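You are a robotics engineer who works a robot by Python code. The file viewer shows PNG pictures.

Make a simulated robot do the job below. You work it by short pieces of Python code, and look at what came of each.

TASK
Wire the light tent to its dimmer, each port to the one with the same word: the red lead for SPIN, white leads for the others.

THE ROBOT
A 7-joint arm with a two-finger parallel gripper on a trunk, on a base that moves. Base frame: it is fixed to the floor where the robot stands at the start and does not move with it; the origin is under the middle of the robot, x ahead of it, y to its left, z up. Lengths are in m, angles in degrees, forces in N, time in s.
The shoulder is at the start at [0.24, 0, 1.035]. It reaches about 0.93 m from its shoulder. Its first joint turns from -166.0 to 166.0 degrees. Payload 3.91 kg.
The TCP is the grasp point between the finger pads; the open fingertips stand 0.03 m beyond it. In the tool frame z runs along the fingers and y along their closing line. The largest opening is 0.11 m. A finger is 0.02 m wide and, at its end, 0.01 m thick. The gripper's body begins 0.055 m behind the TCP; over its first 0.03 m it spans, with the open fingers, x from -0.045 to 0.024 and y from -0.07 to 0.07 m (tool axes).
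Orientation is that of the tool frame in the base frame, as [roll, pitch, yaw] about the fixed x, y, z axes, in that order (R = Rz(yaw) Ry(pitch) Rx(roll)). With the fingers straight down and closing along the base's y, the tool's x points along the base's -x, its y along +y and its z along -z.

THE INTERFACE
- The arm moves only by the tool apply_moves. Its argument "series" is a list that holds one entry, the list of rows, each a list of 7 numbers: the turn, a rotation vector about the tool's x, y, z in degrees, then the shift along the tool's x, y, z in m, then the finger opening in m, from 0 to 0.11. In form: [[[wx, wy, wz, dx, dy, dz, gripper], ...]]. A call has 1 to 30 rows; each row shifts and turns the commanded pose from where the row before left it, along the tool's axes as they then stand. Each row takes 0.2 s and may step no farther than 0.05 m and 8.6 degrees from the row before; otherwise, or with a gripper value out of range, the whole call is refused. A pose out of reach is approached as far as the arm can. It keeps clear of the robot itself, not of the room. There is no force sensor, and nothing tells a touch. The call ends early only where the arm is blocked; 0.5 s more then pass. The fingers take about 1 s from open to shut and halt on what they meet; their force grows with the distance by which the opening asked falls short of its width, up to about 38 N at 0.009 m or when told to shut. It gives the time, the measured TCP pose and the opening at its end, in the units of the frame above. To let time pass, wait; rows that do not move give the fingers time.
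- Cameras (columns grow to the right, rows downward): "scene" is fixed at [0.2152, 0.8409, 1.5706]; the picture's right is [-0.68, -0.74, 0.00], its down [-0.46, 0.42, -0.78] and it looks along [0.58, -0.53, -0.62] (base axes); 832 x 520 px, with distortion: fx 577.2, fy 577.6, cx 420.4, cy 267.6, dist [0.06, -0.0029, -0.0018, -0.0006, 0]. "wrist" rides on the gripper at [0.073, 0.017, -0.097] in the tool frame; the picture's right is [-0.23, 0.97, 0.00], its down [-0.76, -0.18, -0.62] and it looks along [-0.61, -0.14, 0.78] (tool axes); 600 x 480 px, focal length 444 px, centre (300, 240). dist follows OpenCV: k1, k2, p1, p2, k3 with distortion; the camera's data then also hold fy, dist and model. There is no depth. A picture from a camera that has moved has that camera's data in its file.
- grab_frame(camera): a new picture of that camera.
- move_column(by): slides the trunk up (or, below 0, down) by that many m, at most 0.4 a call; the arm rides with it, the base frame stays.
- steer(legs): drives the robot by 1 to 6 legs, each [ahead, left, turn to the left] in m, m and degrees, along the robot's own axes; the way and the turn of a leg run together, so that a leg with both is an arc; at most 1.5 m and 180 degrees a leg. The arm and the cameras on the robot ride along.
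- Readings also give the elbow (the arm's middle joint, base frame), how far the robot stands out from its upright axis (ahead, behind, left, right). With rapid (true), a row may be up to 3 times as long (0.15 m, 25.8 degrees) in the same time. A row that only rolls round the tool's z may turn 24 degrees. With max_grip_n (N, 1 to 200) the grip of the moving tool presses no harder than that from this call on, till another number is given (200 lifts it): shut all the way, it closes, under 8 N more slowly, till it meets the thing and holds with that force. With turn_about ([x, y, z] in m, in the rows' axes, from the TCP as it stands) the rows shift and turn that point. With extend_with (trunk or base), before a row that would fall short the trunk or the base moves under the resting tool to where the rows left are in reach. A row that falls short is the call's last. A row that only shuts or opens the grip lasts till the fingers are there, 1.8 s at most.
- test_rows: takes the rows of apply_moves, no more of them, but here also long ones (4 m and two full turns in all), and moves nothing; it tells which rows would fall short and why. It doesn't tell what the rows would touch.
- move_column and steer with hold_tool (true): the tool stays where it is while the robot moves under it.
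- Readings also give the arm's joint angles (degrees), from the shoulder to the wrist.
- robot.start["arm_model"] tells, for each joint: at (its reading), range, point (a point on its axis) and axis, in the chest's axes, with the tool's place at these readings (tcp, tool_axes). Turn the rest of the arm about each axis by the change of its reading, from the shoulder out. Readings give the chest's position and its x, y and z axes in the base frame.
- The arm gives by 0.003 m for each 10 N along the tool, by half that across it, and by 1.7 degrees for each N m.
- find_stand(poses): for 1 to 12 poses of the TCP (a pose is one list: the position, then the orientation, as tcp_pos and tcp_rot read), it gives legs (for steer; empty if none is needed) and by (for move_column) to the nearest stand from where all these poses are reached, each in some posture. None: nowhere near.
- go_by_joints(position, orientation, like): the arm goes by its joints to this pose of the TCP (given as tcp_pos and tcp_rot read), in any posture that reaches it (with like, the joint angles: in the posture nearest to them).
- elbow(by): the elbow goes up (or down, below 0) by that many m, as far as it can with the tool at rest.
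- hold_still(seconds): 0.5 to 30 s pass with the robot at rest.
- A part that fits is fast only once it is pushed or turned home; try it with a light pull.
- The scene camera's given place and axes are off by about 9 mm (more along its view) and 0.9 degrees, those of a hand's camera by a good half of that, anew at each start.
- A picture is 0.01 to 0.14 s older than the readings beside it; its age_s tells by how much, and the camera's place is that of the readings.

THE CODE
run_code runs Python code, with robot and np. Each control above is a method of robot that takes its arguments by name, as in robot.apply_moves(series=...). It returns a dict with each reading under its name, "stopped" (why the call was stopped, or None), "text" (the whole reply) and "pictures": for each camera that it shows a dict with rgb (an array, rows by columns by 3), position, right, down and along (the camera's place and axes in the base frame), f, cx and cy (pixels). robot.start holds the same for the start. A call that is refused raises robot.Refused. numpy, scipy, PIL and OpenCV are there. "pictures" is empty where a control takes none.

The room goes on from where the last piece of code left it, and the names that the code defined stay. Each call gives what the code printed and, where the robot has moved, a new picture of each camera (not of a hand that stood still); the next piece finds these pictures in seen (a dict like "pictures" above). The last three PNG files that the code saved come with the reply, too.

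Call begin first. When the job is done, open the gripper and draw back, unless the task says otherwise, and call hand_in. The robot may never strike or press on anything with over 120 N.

Request:
begin()

```text
The code runs in /workdir/runs/start0.
time: 0.0
tcp_pos: [0.3519, 0.2894, 1.2257]
tcp_rot: [180.0, 0.0, -180.0]
grip_width: 0.1101
joint angles: [-0.3, 123.4, -47.1, 103.4, -42.5, 115.2, -51.6]
elbow: [0.5298, 0.0251, 1.2524]
trunk travel left (down, up): [-0.55, 0.132]
robot x, y, heading: [-0.0016, -0.0031, 0.1]
stands out: [0.605, 0.34, 0.359, 0.34]
chest position: [0.1399, 0.001, 1.0348]
chest axes: [[1.0, 0.0, 0.0], [0.0, 1.0, 0.0], [0.0, 0.0, 1.0]]
at 0 s; pictures: scene, wrist
```

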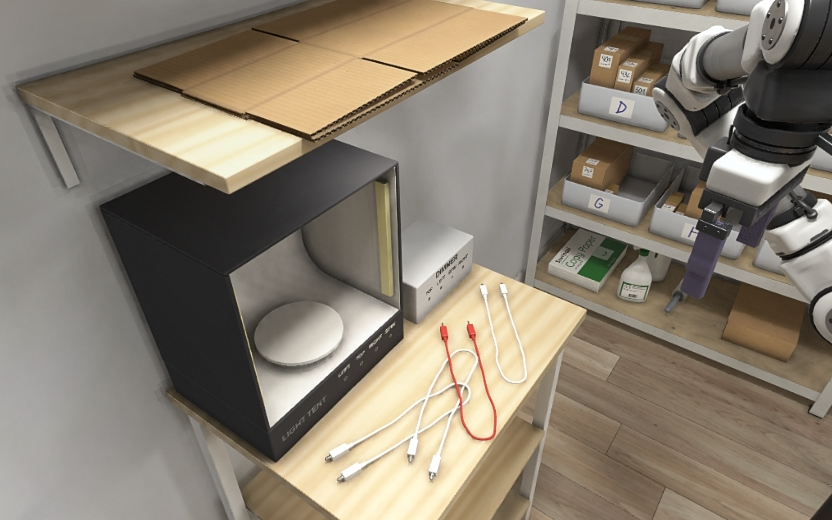

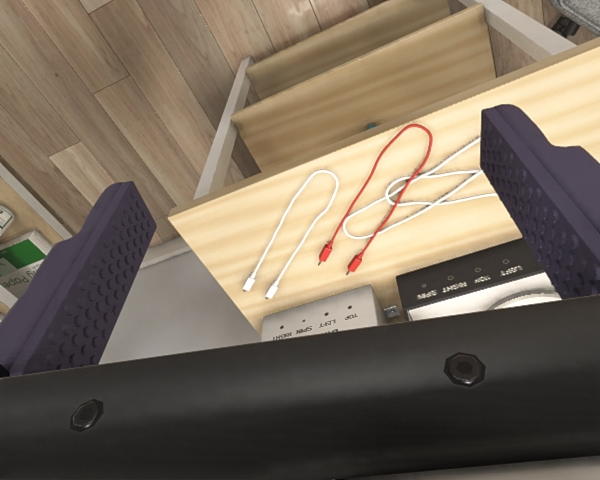

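```python
import numpy as np, cv2, json
from PIL import Image
s=robot.start
for k,v in s.items():
    if k!='pictures': print(k, v)
for c,p in s['pictures'].items():
    print(c,{k:(v if k!='rgb' else v.shape) for k,v in p.items()})
im=s['pictures']['scene']['rgb']
Image.fromarray(im[200:520,260:620]).resize((1440,1280),Image.LANCZOS).save('a.png')
im=s['pictures']['wrist']['rgb']
Image.fromarray(im[100:350,220:560]).resize((1360,1000),Image.LANCZOS).save('b.png')
```

```text
stopped None
text time: 0.0
tcp_pos: [0.3519, 0.2894, 1.2257]
tcp_rot: [180.0, 0.0, -180.0]
grip_width: 0.1101
joint angles: [-0.3, 123.4, -47.1, 103.4, -42.5, 115.2, -51.6]
elbow: [0.5298, 0.0251, 1.2524]
trunk travel left (down, up): [-0.55, 0.132]
robot x, y, heading: [-0.0016, -0.0031, 0.1]
stands out: [0.605, 0.34, 0.359, 0.34]
chest position: [0.1399, 0.001, 1.0348]
chest axes: [[1.0, 0.0, 0.0], [0.0, 1.0, 0.0], [0.0, 0.0, 1.0]]
time 0.0
tcp_pos [0.3519, 0.2894, 1.2257]
tcp_rot [180.0, 0.0, -180.0]
grip_width 0.1101
joint angles [-0.3, 123.4, -47.1, 103.4, -42.5, 115.2, -51.6]
elbow [0.5298, 0.0251, 1.2524]
trunk travel left (down, up) [-0.55, 0.132]
robot x, y, heading [-0.0016, -0.0031, 0.1]
stands out [0.605, 0.34, 0.359, 0.34]
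chest position [0.1399, 0.001, 1.0348]
chest axes [[1.0, 0.0, 0.0], [0.0, 1.0, 0.0], [0.0, 0.0, 1.0]]
arm_model {'at': [-0.26, 123.38, -47.05, 103.45, -42.48, 115.16, -51.61], 'range': [[-164.0, 164.0], [-66.0, 124.0], [-147.0, 147.0], [2.0, 147.0], [-164.0, 164.0], [-115.0, 115.0], [-172.0, 172.0]], 'point': [[0.1, 0.0, 0.1], [0.1, 0.0, 0.0], [0.1902, 0.0004, 0.0594], [0.3873, 0.0272, 0.2182], [0.348, 0.115, 0.2907], [0.2105, 0.2886, 0.3948], [0.2104, 0.2886, 0.3248]], 'axis': [[0.0, 0.0, -1.0], [0.0046, -1.0, 0.0], [0.835, 0.0039, 0.5503], [-0.3996, -0.6832, 0.6112], [-0.5621, 0.7093, 0.4253], [-0.7837, -0.6211, 0.0001], [-0.0002, 0.0001, -1.0]], 'slides': [False, False, False, False, False, False, False], 'tcp': [0.2104, 0.2887, 0.1898], 'tool_axes': [[-1.0, -0.0002, 0.0002], [-0.0002, 1.0, 0.0001], [-0.0002, 0.0001, -1.0]]}
scene {'position': array([0.2152, 0.8409, 1.5706]), 'right': array([-0.6758, -0.7371,  0.    ]), 'down': array([-0.4578,  0.4197, -0.7838]), 'along': array([ 0.5777, -0.5297, -0.621 ]), 'f': 577.2, 'cx': 420.4, 'cy': 267.6, 'fy': 577.6, 'dist': array([ 0.06  , -0.0029, -0.0018, -0.0006,  0.    ]), 'model': 'radial', 'age_s': 0.083, 'rgb': (520, 832, 3)}
wrist {'position': array([0.2783, 0.307 , 1.3232]), 'right': array([ 0.2288,  0.9735, -0.0014]), 'down': array([ 0.7615, -0.178 ,  0.6233]), 'along': array([ 0.6065, -0.1437, -0.782 ]), 'f': 443.5, 'cx': 300.0, 'cy': 240.0, 'age_s': 0.077, 'rgb': (480, 600, 3)}
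at 0 s; pictures: a.png, b.png
```

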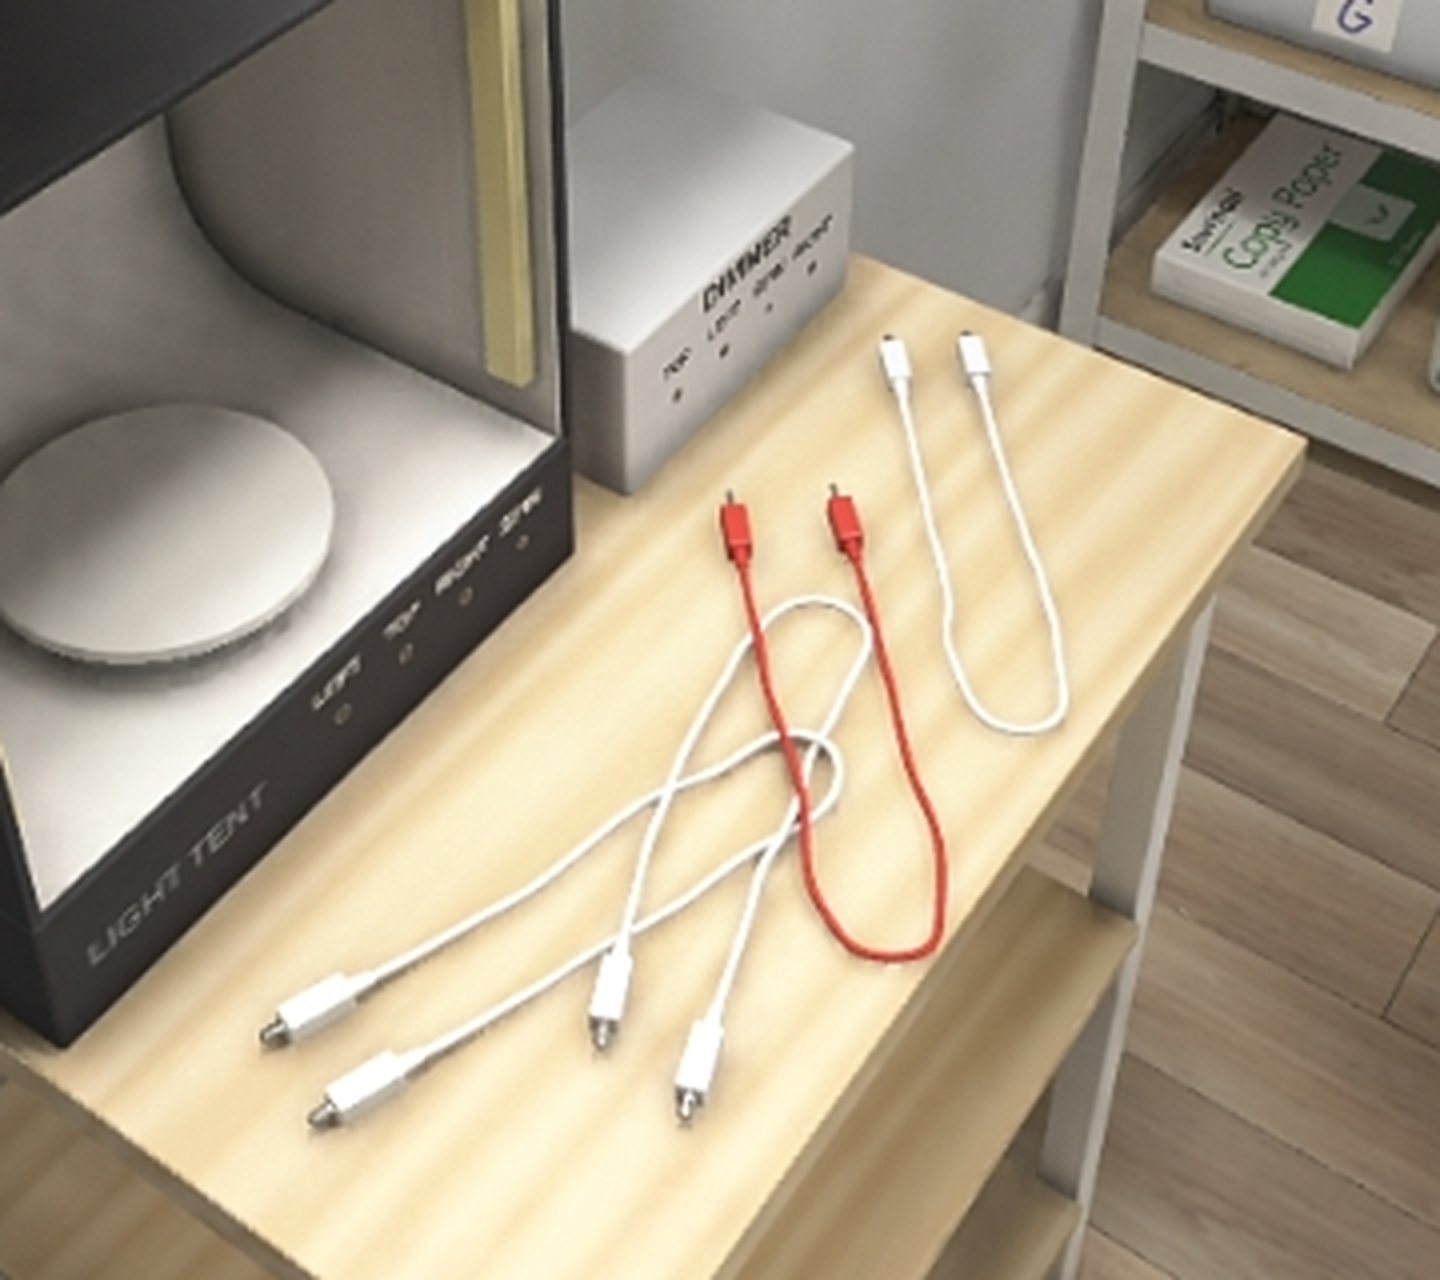

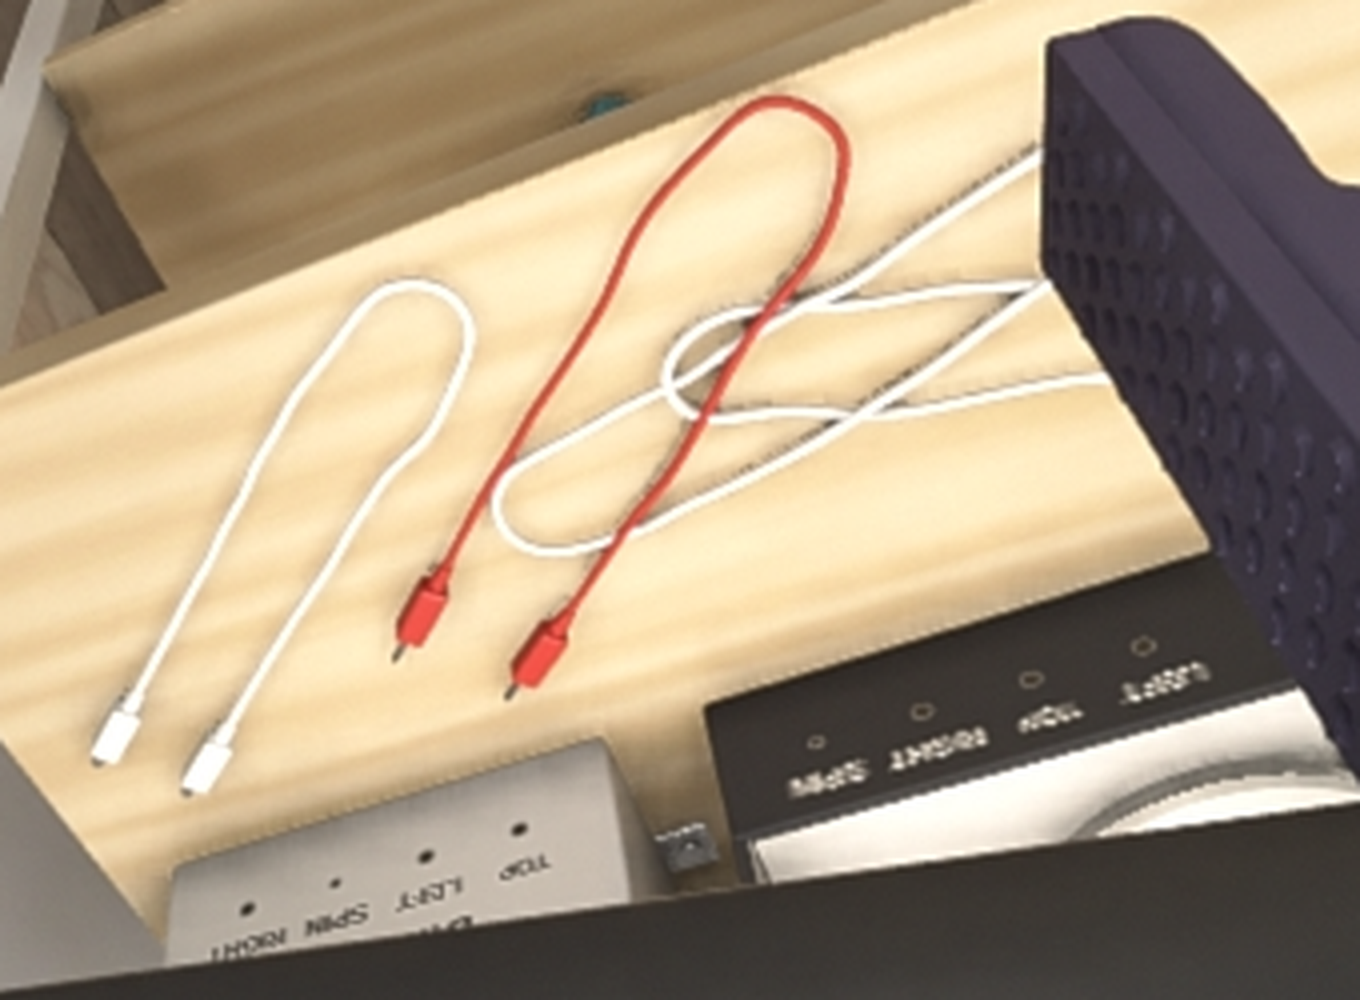

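```python
from scipy.spatial.transform import Rotation as Rot
np.set_printoptions(precision=4,suppress=True,linewidth=160)
def ray(p,u,v):
    if 'dist' in p and p.get('dist') is not None:
        K=np.array([[p['f'],0,p['cx']],[0,p.get('fy',p['f']),p['cy']],[0,0,1]])
        x,y=cv2.undistortPoints(np.array([[[u,v]]],float),K,np.array(p['dist'],float))[0,0]
    else:
        x=(u-p['cx'])/p['f']; y=(v-p['cy'])/p['f']
    d=np.array(p['right'])*x+np.array(p['down'])*y+np.array(p['along'])
    return np.array(p['position']),d/np.linalg.norm(d)
def proj(p,X):
    X=np.array(X,float); d=X-np.array(p['position'])
    c=np.array([d@p['right'],d@p['down'],d@p['along']])
    if 'dist' in p and p.get('dist') is not None:
        K=np.array([[p['f'],0,p['cx']],[0,p.get('fy',p['f']),p['cy']],[0,0,1]])
        return cv2.projectPoints(c[None],np.zeros(3),np.zeros(3),K,np.array(p['dist'],float))[0][0,0]
    return np.array([p['cx']+p['f']*c[0]/c[2],p['cy']+p['f']*c[1]/c[2]])
def tri(rays):
    A=np.zeros((3,3));b=np.zeros(3)
    for o,d in rays:
        M=np.eye(3)-np.outer(d,d);A+=M;b+=M@o
    X=np.linalg.solve(A,b)
    return X,[float(np.linalg.norm(np.cross(X-o,d))) for o,d in rays]
def onz(p,u,v,z):
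    o,d=ray(p,u,v);return o+d*(z-o[2])/d[2]
S=s['pictures']['scene'];W=s['pictures']['wrist']
pts={'dTOP':((677,395),(519,830)),'dLEFT':((724,351),(426,857)),'dSPIN':((769,308),(335,883)),'dRIGHT':((812,268),(247,909)),
'tLEFT':((343,713),(1143,646)),'tTOP':((405,653),(1031,679)),'tRIGHT':((465,596),(922,711)),'tSPIN':((521,542),(816,742)),
'red1':((736,525),(540,655)),'red2':((845,520),(422,612)),'w1':((895,360),(208,765)),'w2':((973,355),(116,735)),
'dimcorner':((626,495),(603,738)),'tentcorner':((574,553),(706,708))}
for k,(a,b) in pts.items():
    X,e=tri([ray(S,260+a[0]/4-.5,200+a[1]/4-.5),ray(W,220+b[0]/4-.5,100+b[1]/4-.5)])
    print(k,X,np.round(e,4))
print(tri([ray(S,586,310),ray(W,168,217)]))
```

```text
dTOP [0.8227 0.2609 0.8257] [0.003 0.003]
dLEFT [0.8317 0.2203 0.8245] [0.0032 0.0032]
dSPIN [0.8411 0.1792 0.8231] [0.0037 0.0037]
dRIGHT [0.8506 0.1381 0.8215] [0.0037 0.0037]
tLEFT [0.7685 0.5018 0.8317] [0.0013 0.0013]
tTOP [0.7777 0.4622 0.8305] [0.0017 0.0017]
tRIGHT [0.7866 0.4222 0.8296] [0.002 0.002]
tSPIN [0.7963 0.382  0.8279] [0.0023 0.0023]
red1 [0.7574 0.2825 0.7976] [0.0046 0.0046]
red2 [0.7258 0.2411 0.7963] [0.0046 0.0046]
w1 [0.7906 0.1359 0.7937] [0.0048 0.0048]
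w2 [0.7663 0.1028 0.7928] [0.0052 0.0052]
dimcorner [0.8152 0.3009 0.7895] [0.0034 0.0034]
tentcorner [0.8039 0.3449 0.7908] [0.0016 0.0016]
(array([0.6151, 0.0239, 0.7851]), [0.00602892489323329, 0.0060289248932332345])
at 0 s; pictures: none, as the robot has not moved
```

```python
n=np.array([0.975,0.222,0]);n/=np.linalg.norm(n); t=np.array([-n[1],n[0],0])
def onplane(p,u,v,P0,N):
    o,d=ray(p,u,v);return o+d*((np.array(P0)-o)@N)/(d@N)
def nt(X): return np.array([X@n,X@t,X[2]])
for nm,uv in {'tab back L':(168,392),'tab front R':(586,310),'tab front L?':(455,518),'tentL':(275,461),'tentR':(403,338),'tab R':(473,264)}.items():
    X=onz(S,*uv,0.79);print(nm,X,nt(X))
B=onz(S,168,392,0.79)
X=onplane(S,17,87,B,n);print('shelf back',X,nt(X))
for uv in [(228,180),(545,12)]:
    Y=onz(S,*uv,X[2]);print('shelf front',Y,nt(Y))
T0=onz(S,275,461,0.79)
for uv in [(229,273),(398,162)]:
    Y=onplane(S,*uv,T0,n);print('tent top',Y,nt(Y))
print(nt(np.array([0.8227,0.2609,0.8257])),nt(np.array([0.8506,0.1381,0.8215])),nt(np.array([0.7685,0.5018,0.8317])),nt(np.array([0.7963,0.382,0.8279])))
for nm,uv in {'wA1':(338,452),'wA2':(350,471),'wB1':(412,447),'wB2':(435,465),'redU':(483,439),'wU':(516,382)}.items():
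    X=onz(S,*uv,0.795);print(nm,X,nt(X))
```

```text
tab back L [0.9798 0.7196 0.79  ] [1.1151 0.4841 0.79  ]
tab front R [0.6192 0.0245 0.79  ] [ 0.6092 -0.1136  0.79  ]
tab front L? [0.4929 0.5205 0.79  ] [0.5962 0.398  0.79  ]
tentL [0.7416 0.658  0.79  ] [0.8692 0.477  0.79  ]
tentR [0.806  0.3437 0.79  ] [0.8622 0.1562 0.79  ]
tab R [0.8727 0.0814 0.79  ] [ 0.869  -0.1144  0.79  ]
shelf back [0.9755 0.7383 1.3211] [1.1151 0.5033 1.3211]
shelf front [0.6463 0.6678 1.3211] [0.7784 0.5077 1.3211]
shelf front [0.7801 0.0654 1.3211] [ 0.7752 -0.1094  1.3211]
tent top [0.7427 0.6533 1.1541] [0.8692 0.4722 1.1541]
tent top [0.8147 0.337  1.1535] [0.8692 0.1477 1.1535]
[0.8601 0.0717 0.8257] [ 0.86   -0.0542  0.8215] [0.8607 0.3187 0.8317] [0.8612 0.1957 0.8279]
wA1 [0.6862 0.5806 0.795 ] [0.7979 0.4138 0.795 ]
wA2 [0.6478 0.5865 0.795 ] [0.7618 0.4281 0.795 ]
wB1 [0.6157 0.4913 0.795 ] [0.7094 0.3423 0.795 ]
wB2 [0.5691 0.4865 0.795 ] [0.6629 0.348  0.795 ]
redU [0.5512 0.3995 0.795 ] [0.6262 0.2671 0.795 ]
wU [0.5907 0.2726 0.795 ] [0.6365 0.1346 0.795 ]
at 0 s; pictures: none, as the robot has not moved
```

```python
Z=np.array([0,0,1.])
def W3(a,b,z): return n*a+t*b+Z*z
def Rtool(theta,yaw=0):
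    # yaw: heading of plug relative to n (deg, left +); theta: forward lean of fingers
    h=np.cos(np.radians(yaw))*n+np.sin(np.radians(yaw))*t
    th=np.radians(theta)
    z=np.sin(th)*h-np.cos(th)*Z; x=-np.cos(th)*h-np.sin(th)*Z
    return np.column_stack([x,np.cross(z,x),z])
def R_of(r): return Rot.from_euler('xyz',r['tcp_rot'],degrees=True).as_matrix()
def eul(R): return list(Rot.from_matrix(R).as_euler('xyz',degrees=True))
class St: pass
st=St(); st.p=np.array(s['tcp_pos']); st.R=R_of(s); st.g=0.11; st.last=s
def mkrows(p0,R0,p1,R1,g,step=0.03,astep=6,nmin=1):
    w=Rot.from_matrix(R0.T@R1).as_rotvec()
    N=int(max(nmin,np.ceil(np.linalg.norm(p1-p0)/step),np.ceil(np.degrees(np.linalg.norm(w))/astep)))
    rows=[];R=R0.copy()
    for i in range(N):
        d=R.T@((p1-p0)/N)
        rows.append([*map(float,np.degrees(w/N)),*map(float,d),float(g)])
        R=R@Rot.from_rotvec(w/N).as_matrix()
    return rows
for nm,(a,b,z,th,yw) in {'look':(0.68,0.2,0.97,30,0),'tL':(0.835,0.319,0.85,30,0),'dR':(0.835,-0.054,0.845,30,0),'wA':(0.79,0.41,0.82,30,75),'wB':(0.71,0.34,0.82,30,120),'wB2':(0.66,0.34,0.82,30,120),'red':(0.76,0.07,0.82,30,-45),'w':(0.77,-0.07,0.82,30,-50)}.items():
    rows=mkrows(st.p,st.R,W3(a,b,z),Rtool(th,yw),0.11,step=0.1,astep=15)
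    r=robot.test_rows(series=[rows])
    print(nm,r['text'])
```

```text
look every row is in reach
tL every row is in reach
dR every row is in reach
wA would fall short: row 7 (row 7: joint 7 at its end (1 is at the shoulder); short by 0.049 m and 8.0 degrees; another posture of the arm reaches the last pose; with extend_with the robot looks for a place from which the rows are in reach)
wB would fall short: row 7, 8, 9 (row 7: joint 7 at its end (1 is at the shoulder); short by 0.032 m and 8.0 degrees; another posture of the arm reaches the last pose; with extend_with the robot looks for a place from which the rows are in reach)
wB2 would fall short: row 7, 8, 9 (row 7: joint 7 at its end (1 is at the shoulder); short by 0.017 m and 5.0 degrees; another posture of the arm reaches the last pose; with extend_with the robot looks for a place from which the rows are in reach)
red every row is in reach
w every row is in reach
at 0 s; pictures: scene, wrist
```

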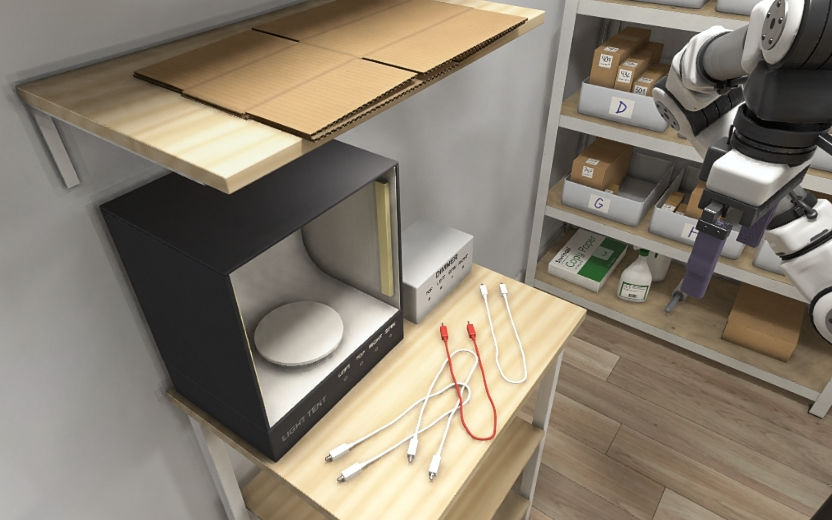

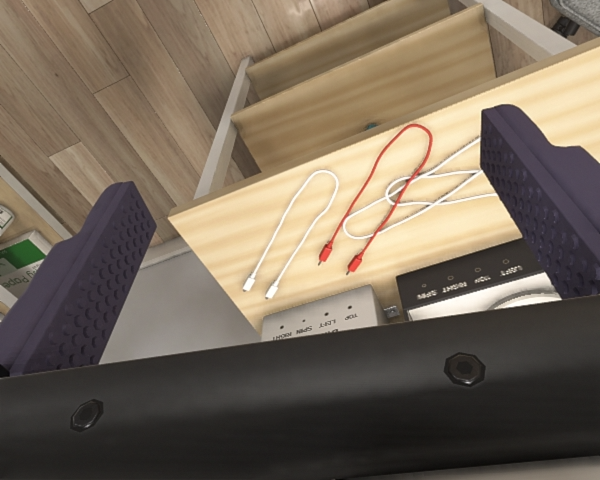

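```python
AM=s['arm_model']
def fk(q,chest=None,all=False):
    R=np.eye(3);p=np.zeros(3);pts=[]
    for i in range(7):
        a=np.array(AM['axis'][i]);a=a/np.linalg.norm(a);c=np.array(AM['point'][i])
        pts.append(R@c+p)
        Ri=Rot.from_rotvec(a*np.radians(q[i]-AM['at'][i])).as_matrix()
        p=R@(c-Ri@c)+p;R=R@Ri
    P=R@np.array(AM['tcp'])+p;RR=R@np.array(AM['tool_axes']).T
    if chest is not None: P=P+np.array(chest);pts=[x+np.array(chest) for x in pts]
    return (P,RR,pts) if all else (P,RR)
LOG=[]
def report(r):
    P=np.array(r['tcp_pos']);R=R_of(r)
    e=Rot.from_matrix(st.R.T@R).as_rotvec()
    print('t=%.1f'%r['time'],'ntz',nt(P),'err(mm,ntz)',np.round(nt(P-st.p)*1000,1),'rot',np.round(np.degrees(e),2),'g',r['grip_width'],'q',r['joint angles'],'chest',r['chest position'][2],'STOP: '+str(r['stopped']) if r['stopped'] else '')
def go(p=None,R=None,g=None,step=0.03,astep=6,nmin=1,hold=0,quiet=False,**kw):
    p=st.p if p is None else np.array(p,float);R=st.R if R is None else R;g=st.g if g is None else g
    rows=mkrows(st.p,st.R,p,R,g,step,astep,nmin)+[[0,0,0,0,0,0,float(g)]]*hold
    for i in range(0,len(rows),30):
        r=robot.apply_moves(series=[rows[i:i+30]],**kw)
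        if r['stopped']:break
    st.p=p.copy();st.R=R.copy();st.g=g;st.last=r
    if not quiet or r['stopped']: report(r)
    if r['stopped']:
        print(r['text']); st.p=np.array(r['tcp_pos']);st.R=R_of(r)
        raise RuntimeError('stopped')
    return r
def snap(name=None,cam='wrist'):
    r=robot.grab_frame(camera=cam)
    p=r['pictures'][cam]
    rec=dict(name=name,pic=p,cmd=(st.p.copy(),st.R.copy()),r={k:v for k,v in r.items() if k!='pictures'})
    if name: V[name]=rec
    return rec
V={}
r=go(W3(0.62,0.2,1.05),Rtool(15))
print(r['text']); print(r['pictures'].keys())
a=snap('v0');print(a['r']['text'])
```

```text
t=2.5 ntz [0.6195 0.1996 1.049 ] err(mm,ntz) [-0.5 -0.4 -1. ] rot [ 0.16  0.1  -0.17] g 0.1101 q [9.9, 109.4, -70.0, 110.5, -79.6, 101.3, -89.5] chest 1.0349 
time: 2.5
tcp_pos: [0.5597, 0.3321, 1.049]
tcp_rot: [-179.8, 14.9, -167.0]
grip_width: 0.1101
joint angles: [9.9, 109.4, -70.0, 110.5, -79.6, 101.3, -89.5]
elbow: [0.5771, -0.0234, 1.1629]
joints allow a turn about the tool's z of: [260.0, -80.0]
trunk travel left (down, up): [-0.55, 0.132]
robot x, y, heading: [-0.0016, -0.0031, 0.1]
stands out: [0.647, 0.34, 0.403, 0.34]
chest position: [0.1398, 0.001, 1.0349]
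chest axes: [[1.0, 0.0, 0.0001], [0.0, 1.0, -0.0001], [-0.0001, 0.0001, 1.0]]
dict_keys([])
taken
at 2 s; pictures: scene, wrist
```

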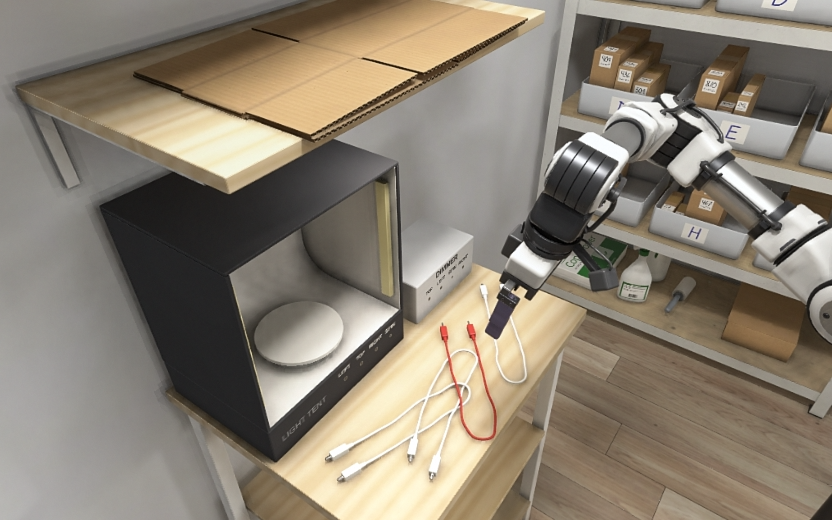

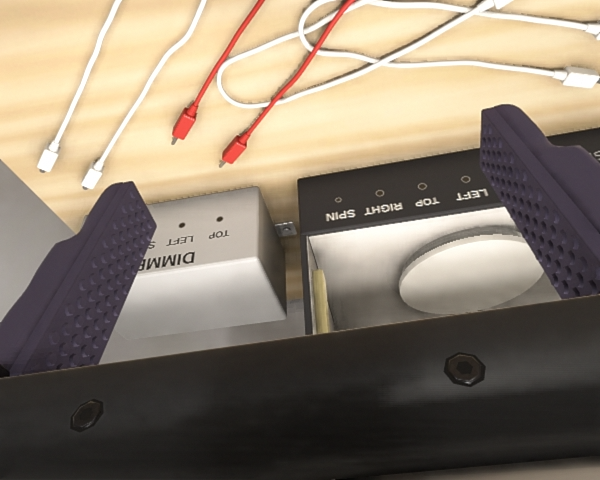

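```python
views={'v1':(0.70,0.26,0.95,20,0),'v2':(0.77,0.28,0.89,30,0),'v3':(0.77,0.22,0.89,30,0),'v4':(0.76,0.20,0.90,25,25),'v5':(0.76,0.30,0.90,25,-25),
'v6':(0.70,0.14,0.92,30,0),'v7':(0.77,0.04,0.89,30,0),'v8':(0.77,-0.02,0.89,30,0),'v9':(0.76,0.06,0.90,25,-25),'v10':(0.76,-0.04,0.90,25,25),'v11':(0.74,0.02,0.97,0,0)}
for k,(a,b,z,th,yw) in views.items():
    go(W3(a,b,z),Rtool(th,yw),hold=2);snap(k)
    V[k]['scene']=robot.grab_frame(camera='scene')['pictures']['scene']
def sheet(ims,cols,fn):
    h,w=ims[0].shape[:2];rows=(len(ims)+cols-1)//cols
    o=np.zeros((h*rows,w*cols,3),np.uint8)
    for i,im in enumerate(ims): o[i//cols*h:i//cols*h+h,i%cols*w:i%cols*w+w]=im
    Image.fromarray(o).save(fn)
ks=list(views)
sheet([V[k]['pic']['rgb'] for k in ks[:6]],3,'a.png');sheet([V[k]['pic']['rgb'] for k in ks[6:]],3,'b.png')
Image.fromarray(V['v2']['scene']['rgb'][150:450,300:640]).resize((1360,1200),Image.LANCZOS).save('c.png')
```

```text
t=4.2 ntz [0.6985 0.2599 0.9467] err(mm,ntz) [-1.5 -0.1 -3.3] rot [ 0.18 -0.   -0.07] g 0.1101 q [0.1, 103.5, -85.9, 100.4, -95.8, 91.0, -92.2] chest 1.0348 
t=5.5 ntz [0.7686 0.2791 0.8891] err(mm,ntz) [-1.4 -0.9 -0.9] rot [-0.09  0.1   0.2 ] g 0.1101 q [-3.9, 100.1, -95.0, 93.3, -110.2, 81.8, -92.8] chest 1.0348 
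t=6.6 ntz [0.7676 0.2208 0.8873] err(mm,ntz) [-2.4  0.8 -2.7] rot [-0.14 -0.    0.11] g 0.1101 q [5.5, 100.3, -94.1, 101.3, -110.7, 80.6, -93.7] chest 1.0348 
t=8.1 ntz [0.7572 0.1998 0.898 ] err(mm,ntz) [-2.8 -0.2 -2. ] rot [-0.16 -0.2  -0.34] g 0.1101 q [13.7, 99.5, -90.2, 104.3, -101.4, 72.6, -124.2] chest 1.0348 
t=10.6 ntz [0.7585 0.3008 0.8987] err(mm,ntz) [-1.5  0.8 -1.3] rot [-0.02  0.1  -0.25] g 0.1101 q [-13.8, 101.0, -95.7, 80.6, -102.2, 93.1, -74.5] chest 1.0351 
t=12.4 ntz [0.6966 0.1421 0.9197] err(mm,ntz) [-3.4  2.1 -0.3] rot [ 0.01 -0.   -0.32] g 0.1101 q [20.6, 105.6, -88.7, 121.2, -106.2, 82.6, -89.3] chest 1.0346 
t=13.8 ntz [0.7666 0.0398 0.887 ] err(mm,ntz) [-3.4 -0.2 -3. ] rot [ 0.21  0.1  -0.15] g 0.1101 q [33.1, 101.4, -92.4, 116.0, -109.9, 73.7, -104.9] chest 1.0345 
t=15.0 ntz [ 0.7676 -0.0197  0.8879] err(mm,ntz) [-2.4  0.3 -2.1] rot [ 0.06 -0.   -0.24] g 0.1101 q [41.8, 101.4, -92.0, 117.5, -108.8, 70.4, -111.4] chest 1.0345 
t=16.6 ntz [0.7573 0.0602 0.8979] err(mm,ntz) [-2.7  0.2 -2.1] rot [-0.05 -0.2   0.11] g 0.1101 q [23.7, 103.3, -92.2, 109.8, -103.2, 87.2, -80.5] chest 1.036 
t=19.0 ntz [ 0.7594 -0.039   0.8987] err(mm,ntz) [-0.6  1.  -1.3] rot [ 0.11 -0.3   0.02] g 0.1101 q [47.9, 97.1, -87.3, 114.6, -95.5, 67.7, -148.2] chest 1.0365 
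t=20.8 ntz [0.7378 0.0195 0.9681] err(mm,ntz) [-2.2 -0.5 -1.9] rot [ 0.3  -0.   -0.07] g 0.1101 q [29.8, 108.2, -85.6, 97.8, -71.6, 91.9, -123.8] chest 1.0365
at 21 s; pictures: scene, wrist, a.png, b.png, c.png
```

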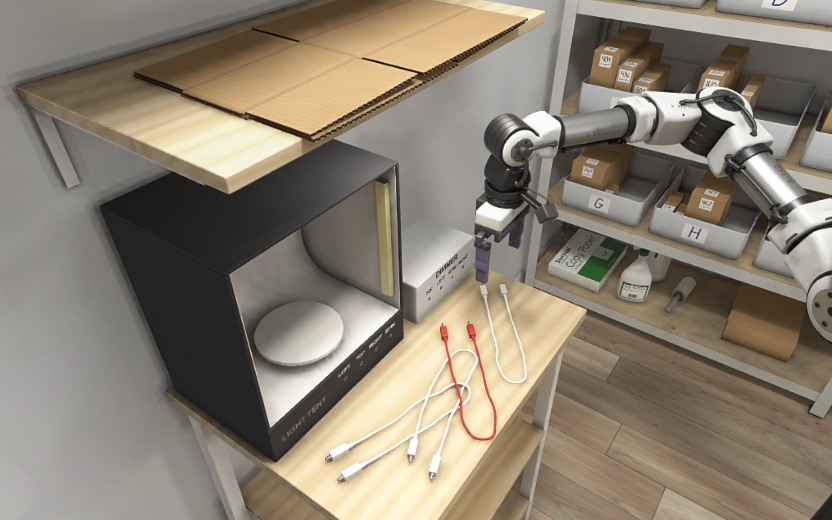

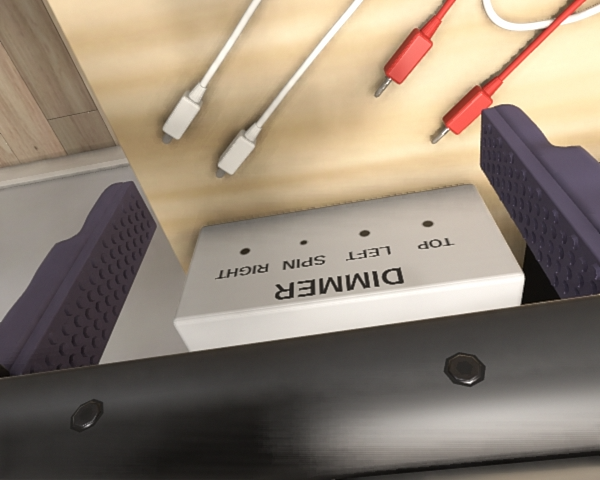

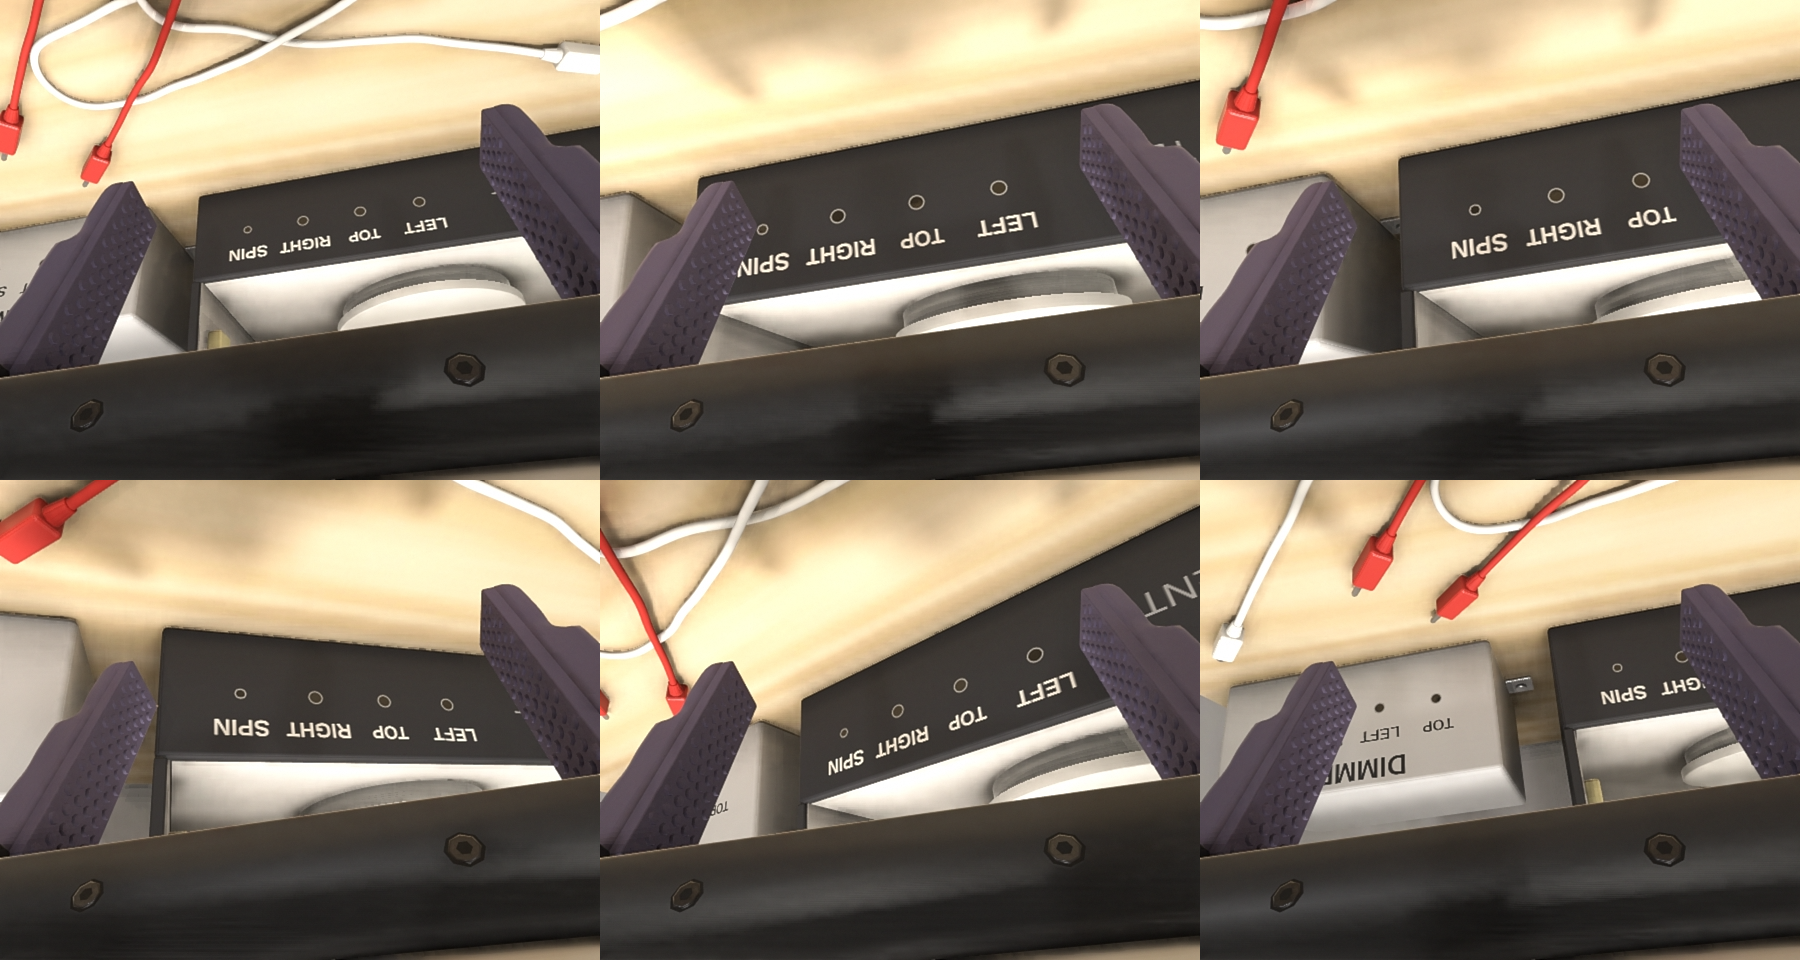

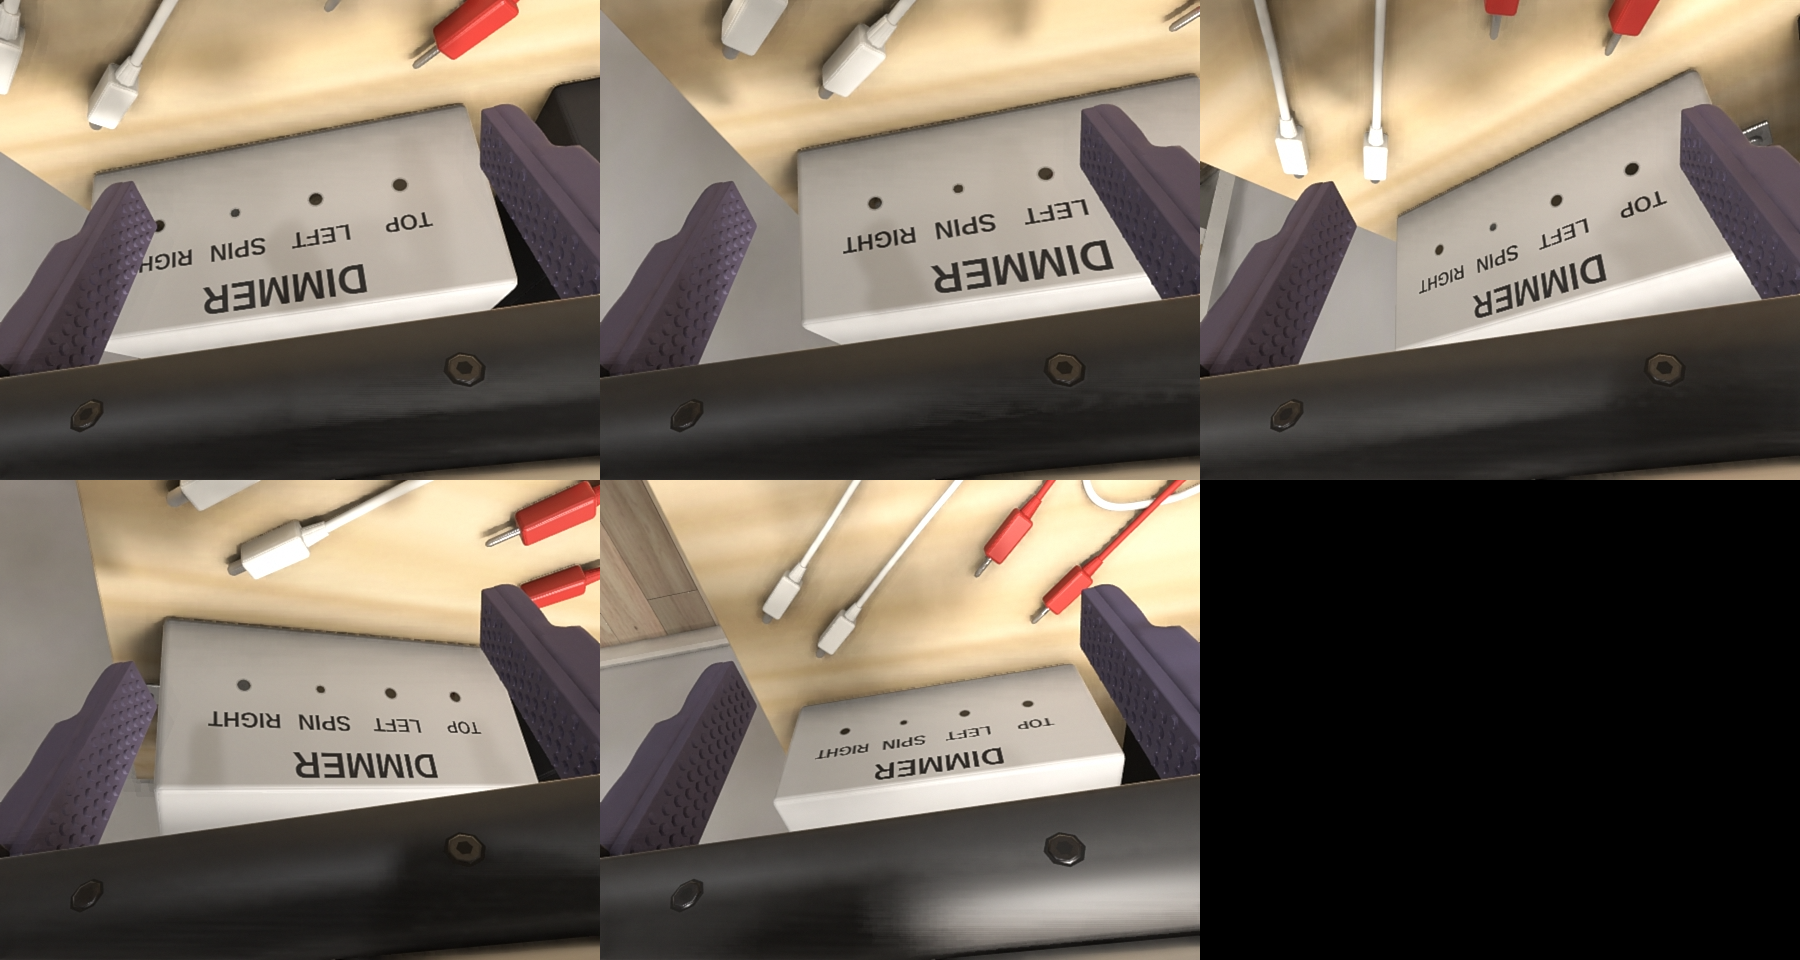

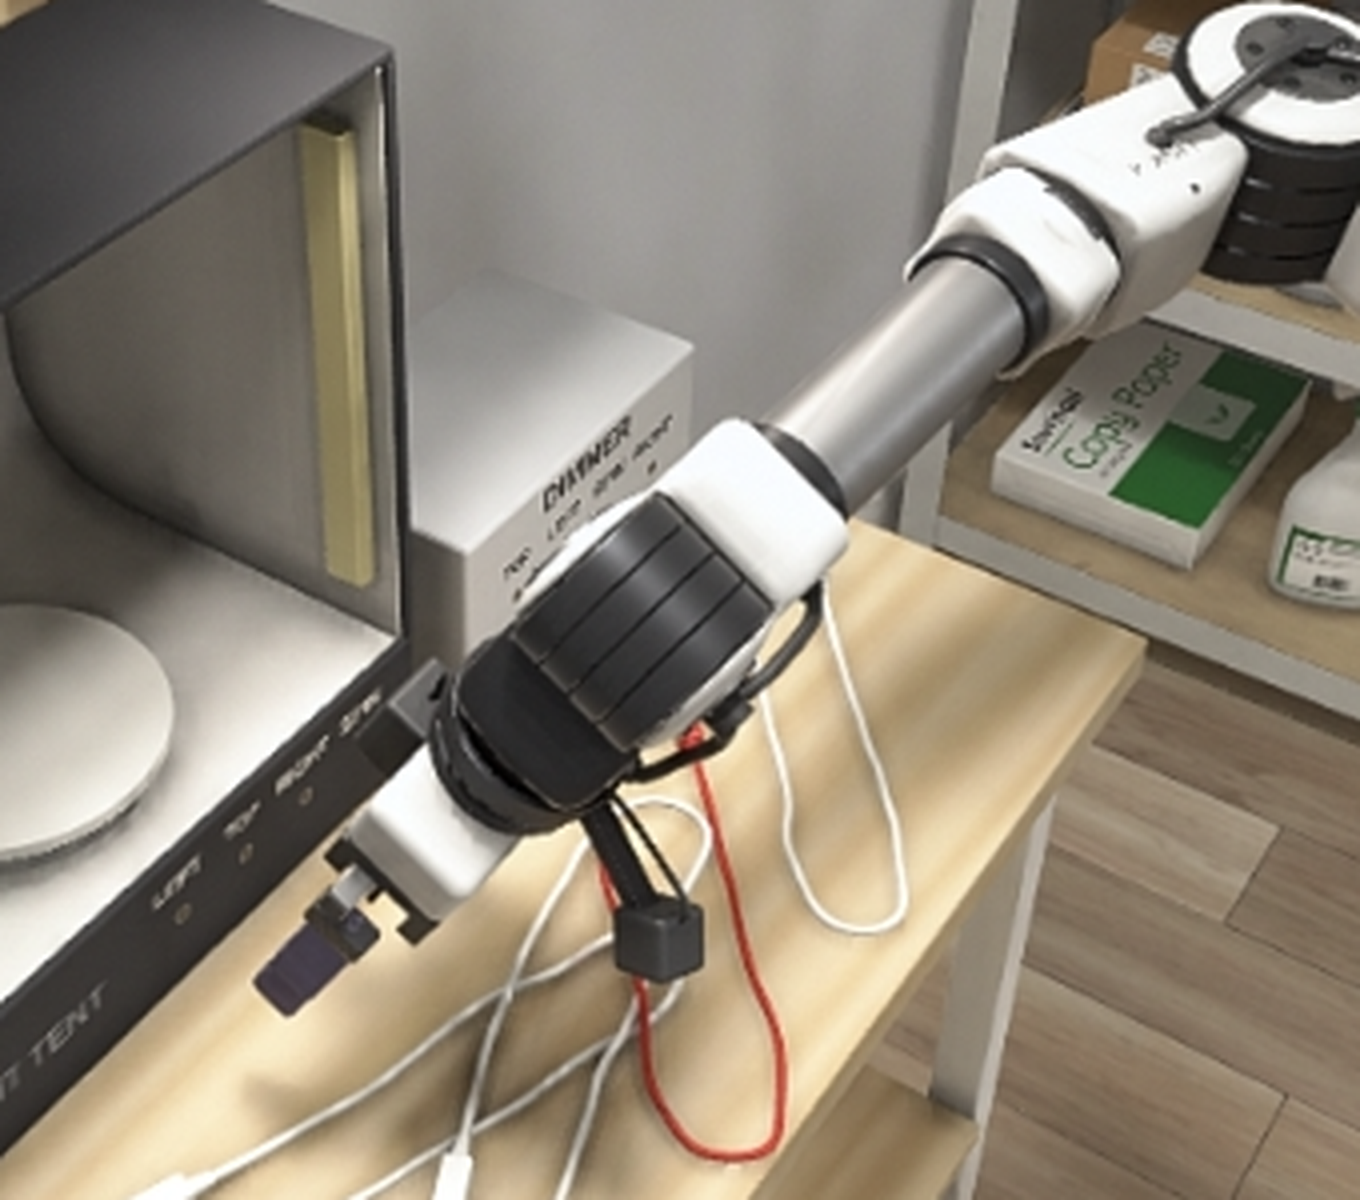

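```python
from scipy.optimize import least_squares
# nominal hand-eye
def he_of(rec):
    p=rec['pic'];R=R_of(rec['r']);P=np.array(rec['r']['tcp_pos'])
    C=np.column_stack([p['right'],p['down'],p['along']])
    return R.T@(p['position']-P),R.T@C
hs=[he_of(V[k]) for k in V]
c0=np.mean([h[0] for h in hs],0);C0=Rot.from_matrix([h[1] for h in hs]).mean().as_matrix()
print(c0,np.std([h[0] for h in hs],0));print(C0)
rough={'v0':{'tSPIN':(338,200),'tRIGHT':(379,193),'tTOP':(422,186),'tLEFT':(466,179),'dTOP':(219,218),'dLEFT':(182,225)},
'v1':{'tSPIN':(247,229),'tRIGHT':(303,220),'tTOP':(360,211),'tLEFT':(419,201)},
'v2':{'tSPIN':(162,229),'tRIGHT':(237,216),'tTOP':(316,202),'tLEFT':(398,187)},
'v3':{'tSPIN':(275,209),'tRIGHT':(356,195),'tTOP':(441,180)},
'v4':{'tSPIN':(240,213),'tRIGHT':(315,217),'tTOP':(384,221),'tLEFT':(447,224)},
'v5':{'tSPIN':(244,252),'tRIGHT':(297,230),'tTOP':(360,205),'tLEFT':(435,174)},
'v6':{'tSPIN':(417,187),'dTOP':(236,218),'dLEFT':(179,227)},
'v7':{'dTOP':(400,184),'dLEFT':(315,199),'dSPIN':(235,212)},
'v8':{'dLEFT':(445,173),'dSPIN':(358,188),'dRIGHT':(275,203)},
'v9':{'dTOP':(431,169),'dLEFT':(356,200),'dSPIN':(293,227),'dRIGHT':(239,249)},
'v10':{'dTOP':(455,216),'dLEFT':(390,213),'dSPIN':(320,209),'dRIGHT':(244,205)},
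'v11':{'dTOP':(428,223),'dLEFT':(364,233),'dSPIN':(303,242),'dRIGHT':(245,251)}}
def port_center(rgb,uv,dark,rad=11):
    u,v=int(round(uv[0])),int(round(uv[1]))
    k=8
    pa=rgb[v-rad:v+rad+1,u-rad:u+rad+1].astype(np.float32).mean(2)
    big=cv2.resize(pa,None,fx=k,fy=k,interpolation=cv2.INTER_CUBIC)
    bg=np.median(np.r_[pa[0],pa[-1],pa[:,0],pa[:,-1]])
    if dark: m=big<bg-0.35*(bg-np.percentile(pa,2))
    else: m=big>bg+0.35*(np.percentile(pa,97)-bg)
    cs,_=cv2.findContours(m.astype(np.uint8),cv2.RETR_EXTERNAL,cv2.CHAIN_APPROX_NONE)
    c=max(cs,key=lambda c:cv2.contourArea(cv2.convexHull(c)))
    if not dark:
        ys,xs=np.nonzero(m);w=(big-bg)[m]
        (x,y),(A,B),an=cv2.fitEllipse(np.c_[xs,ys].astype(np.float32))
    else: (x,y),(A,B),an=cv2.fitEllipse(c)
    return np.array([u-rad+(x+.5)/k-.5,v-rad+(y+.5)/k-.5]),(A/k,B/k)
OBS={}
for k,d in rough.items():
    for nm,uv in d.items():
        if k=='v2' and nm=='tSPIN': rad=7
        else: rad=8 if k in('v0','v1','v6','v11') else 11
        c,ab=port_center(V[k]['pic']['rgb'],uv,nm[0]=='d',rad);OBS[k,nm]=c
        print(k,nm,np.round(c-uv,2),np.round(ab,1),end=' | ')
    print()
names=['tLEFT','tTOP','tRIGHT','tSPIN','dTOP','dLEFT','dSPIN','dRIGHT']
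P0={'dTOP':W3(.86,.072,.825),'dLEFT':W3(.86,.03,.825),'dSPIN':W3(.86,-.012,.825),'dRIGHT':W3(.86,-.054,.825),'tLEFT':W3(.86,.319,.83),'tTOP':W3(.86,.278,.83),'tRIGHT':W3(.86,.237,.83),'tSPIN':W3(.86,.196,.83)}
F=443.5
def pj(P,R,c,C,X,F=443.5):
    d=((np.atleast_2d(X)-P)@R-c)@C
    o=np.c_[299.5+F*d[:,0]/d[:,2],239.5+F*d[:,1]/d[:,2]]
    return o[0] if np.ndim(X)==1 else o
def BA(mode,sp=0.0005,sr=0.15):
    vs=list(rough)
    def pose(k):
        if mode=='cmd': return V[k]['cmd']
        if mode=='read': return np.array(V[k]['r']['tcp_pos']),R_of(V[k]['r'])
        if mode=='fk': return fk(V[k]['r']['joint angles'],V[k]['r']['chest position'])
    PS={k:pose(k) for k in vs}
    def unp(x):
        return c0+x[:3],C0@Rot.from_rotvec(x[3:6]).as_matrix(),{nm:P0[nm]+x[6+3*i:9+3*i] for i,nm in enumerate(names)},x[30:].reshape(-1,6)
    def f(x):
        c,C,Pt,D=unp(x);o=[]
        for (k,nm),uv in OBS.items():
            if k not in vs: continue
            d=D[vs.index(k)];P,R=PS[k]
            o+=list((pj(P+d[:3],R@Rot.from_rotvec(d[3:]).as_matrix(),c,C,Pt[nm])-uv)/0.2)
        o+=list((D[:,:3]/sp).ravel())+list((D[:,3:]/np.radians(sr)).ravel())+list(x[:3]/0.004)+list(x[3:6]/0.008)
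        return np.array(o)
    r=least_squares(f,np.zeros(30+6*len(vs)),x_scale=0.001)
    c,C,Pt,D=unp(r.x)
    sd=np.sqrt(np.diag(np.linalg.inv(r.jac.T@r.jac)))
    print(mode,'cost',r.cost,'dc',r.x[:3]*1000,'+-',sd[:3]*1000,'dR',np.degrees(r.x[3:6]),'rms',np.sqrt(np.mean(r.fun[:2*len(OBS)]**2))*0.2,'D',D[:,:3].std(0)*1000,np.degrees(D[:,3:].std(0)))
    for nm in names: print('  ',nm,nt(Pt[nm]))
    return c,C,Pt,D
for m in ['read','fk','cmd']: res=BA(m)
```

```text
Traceback (most recent call last):
  File "code7", line 8, in <module>
    hs=[he_of(V[k]) for k in V]
        ~~~~~^^^^^^
  File "code7", line 5, in he_of
    p=rec['pic'];R=R_of(rec['r']);P=np.array(rec['r']['tcp_pos'])
                   ~~~~^^^^^^^^^^
  File "code4", line 10, in R_of
    def R_of(r): return Rot.from_euler('xyz',r['tcp_rot'],degrees=True).as_matrix()
                                             ~^^^^^^^^^^^
KeyError: 'tcp_rot'
at 21 s; pictures: none, as the robot has not moved
```

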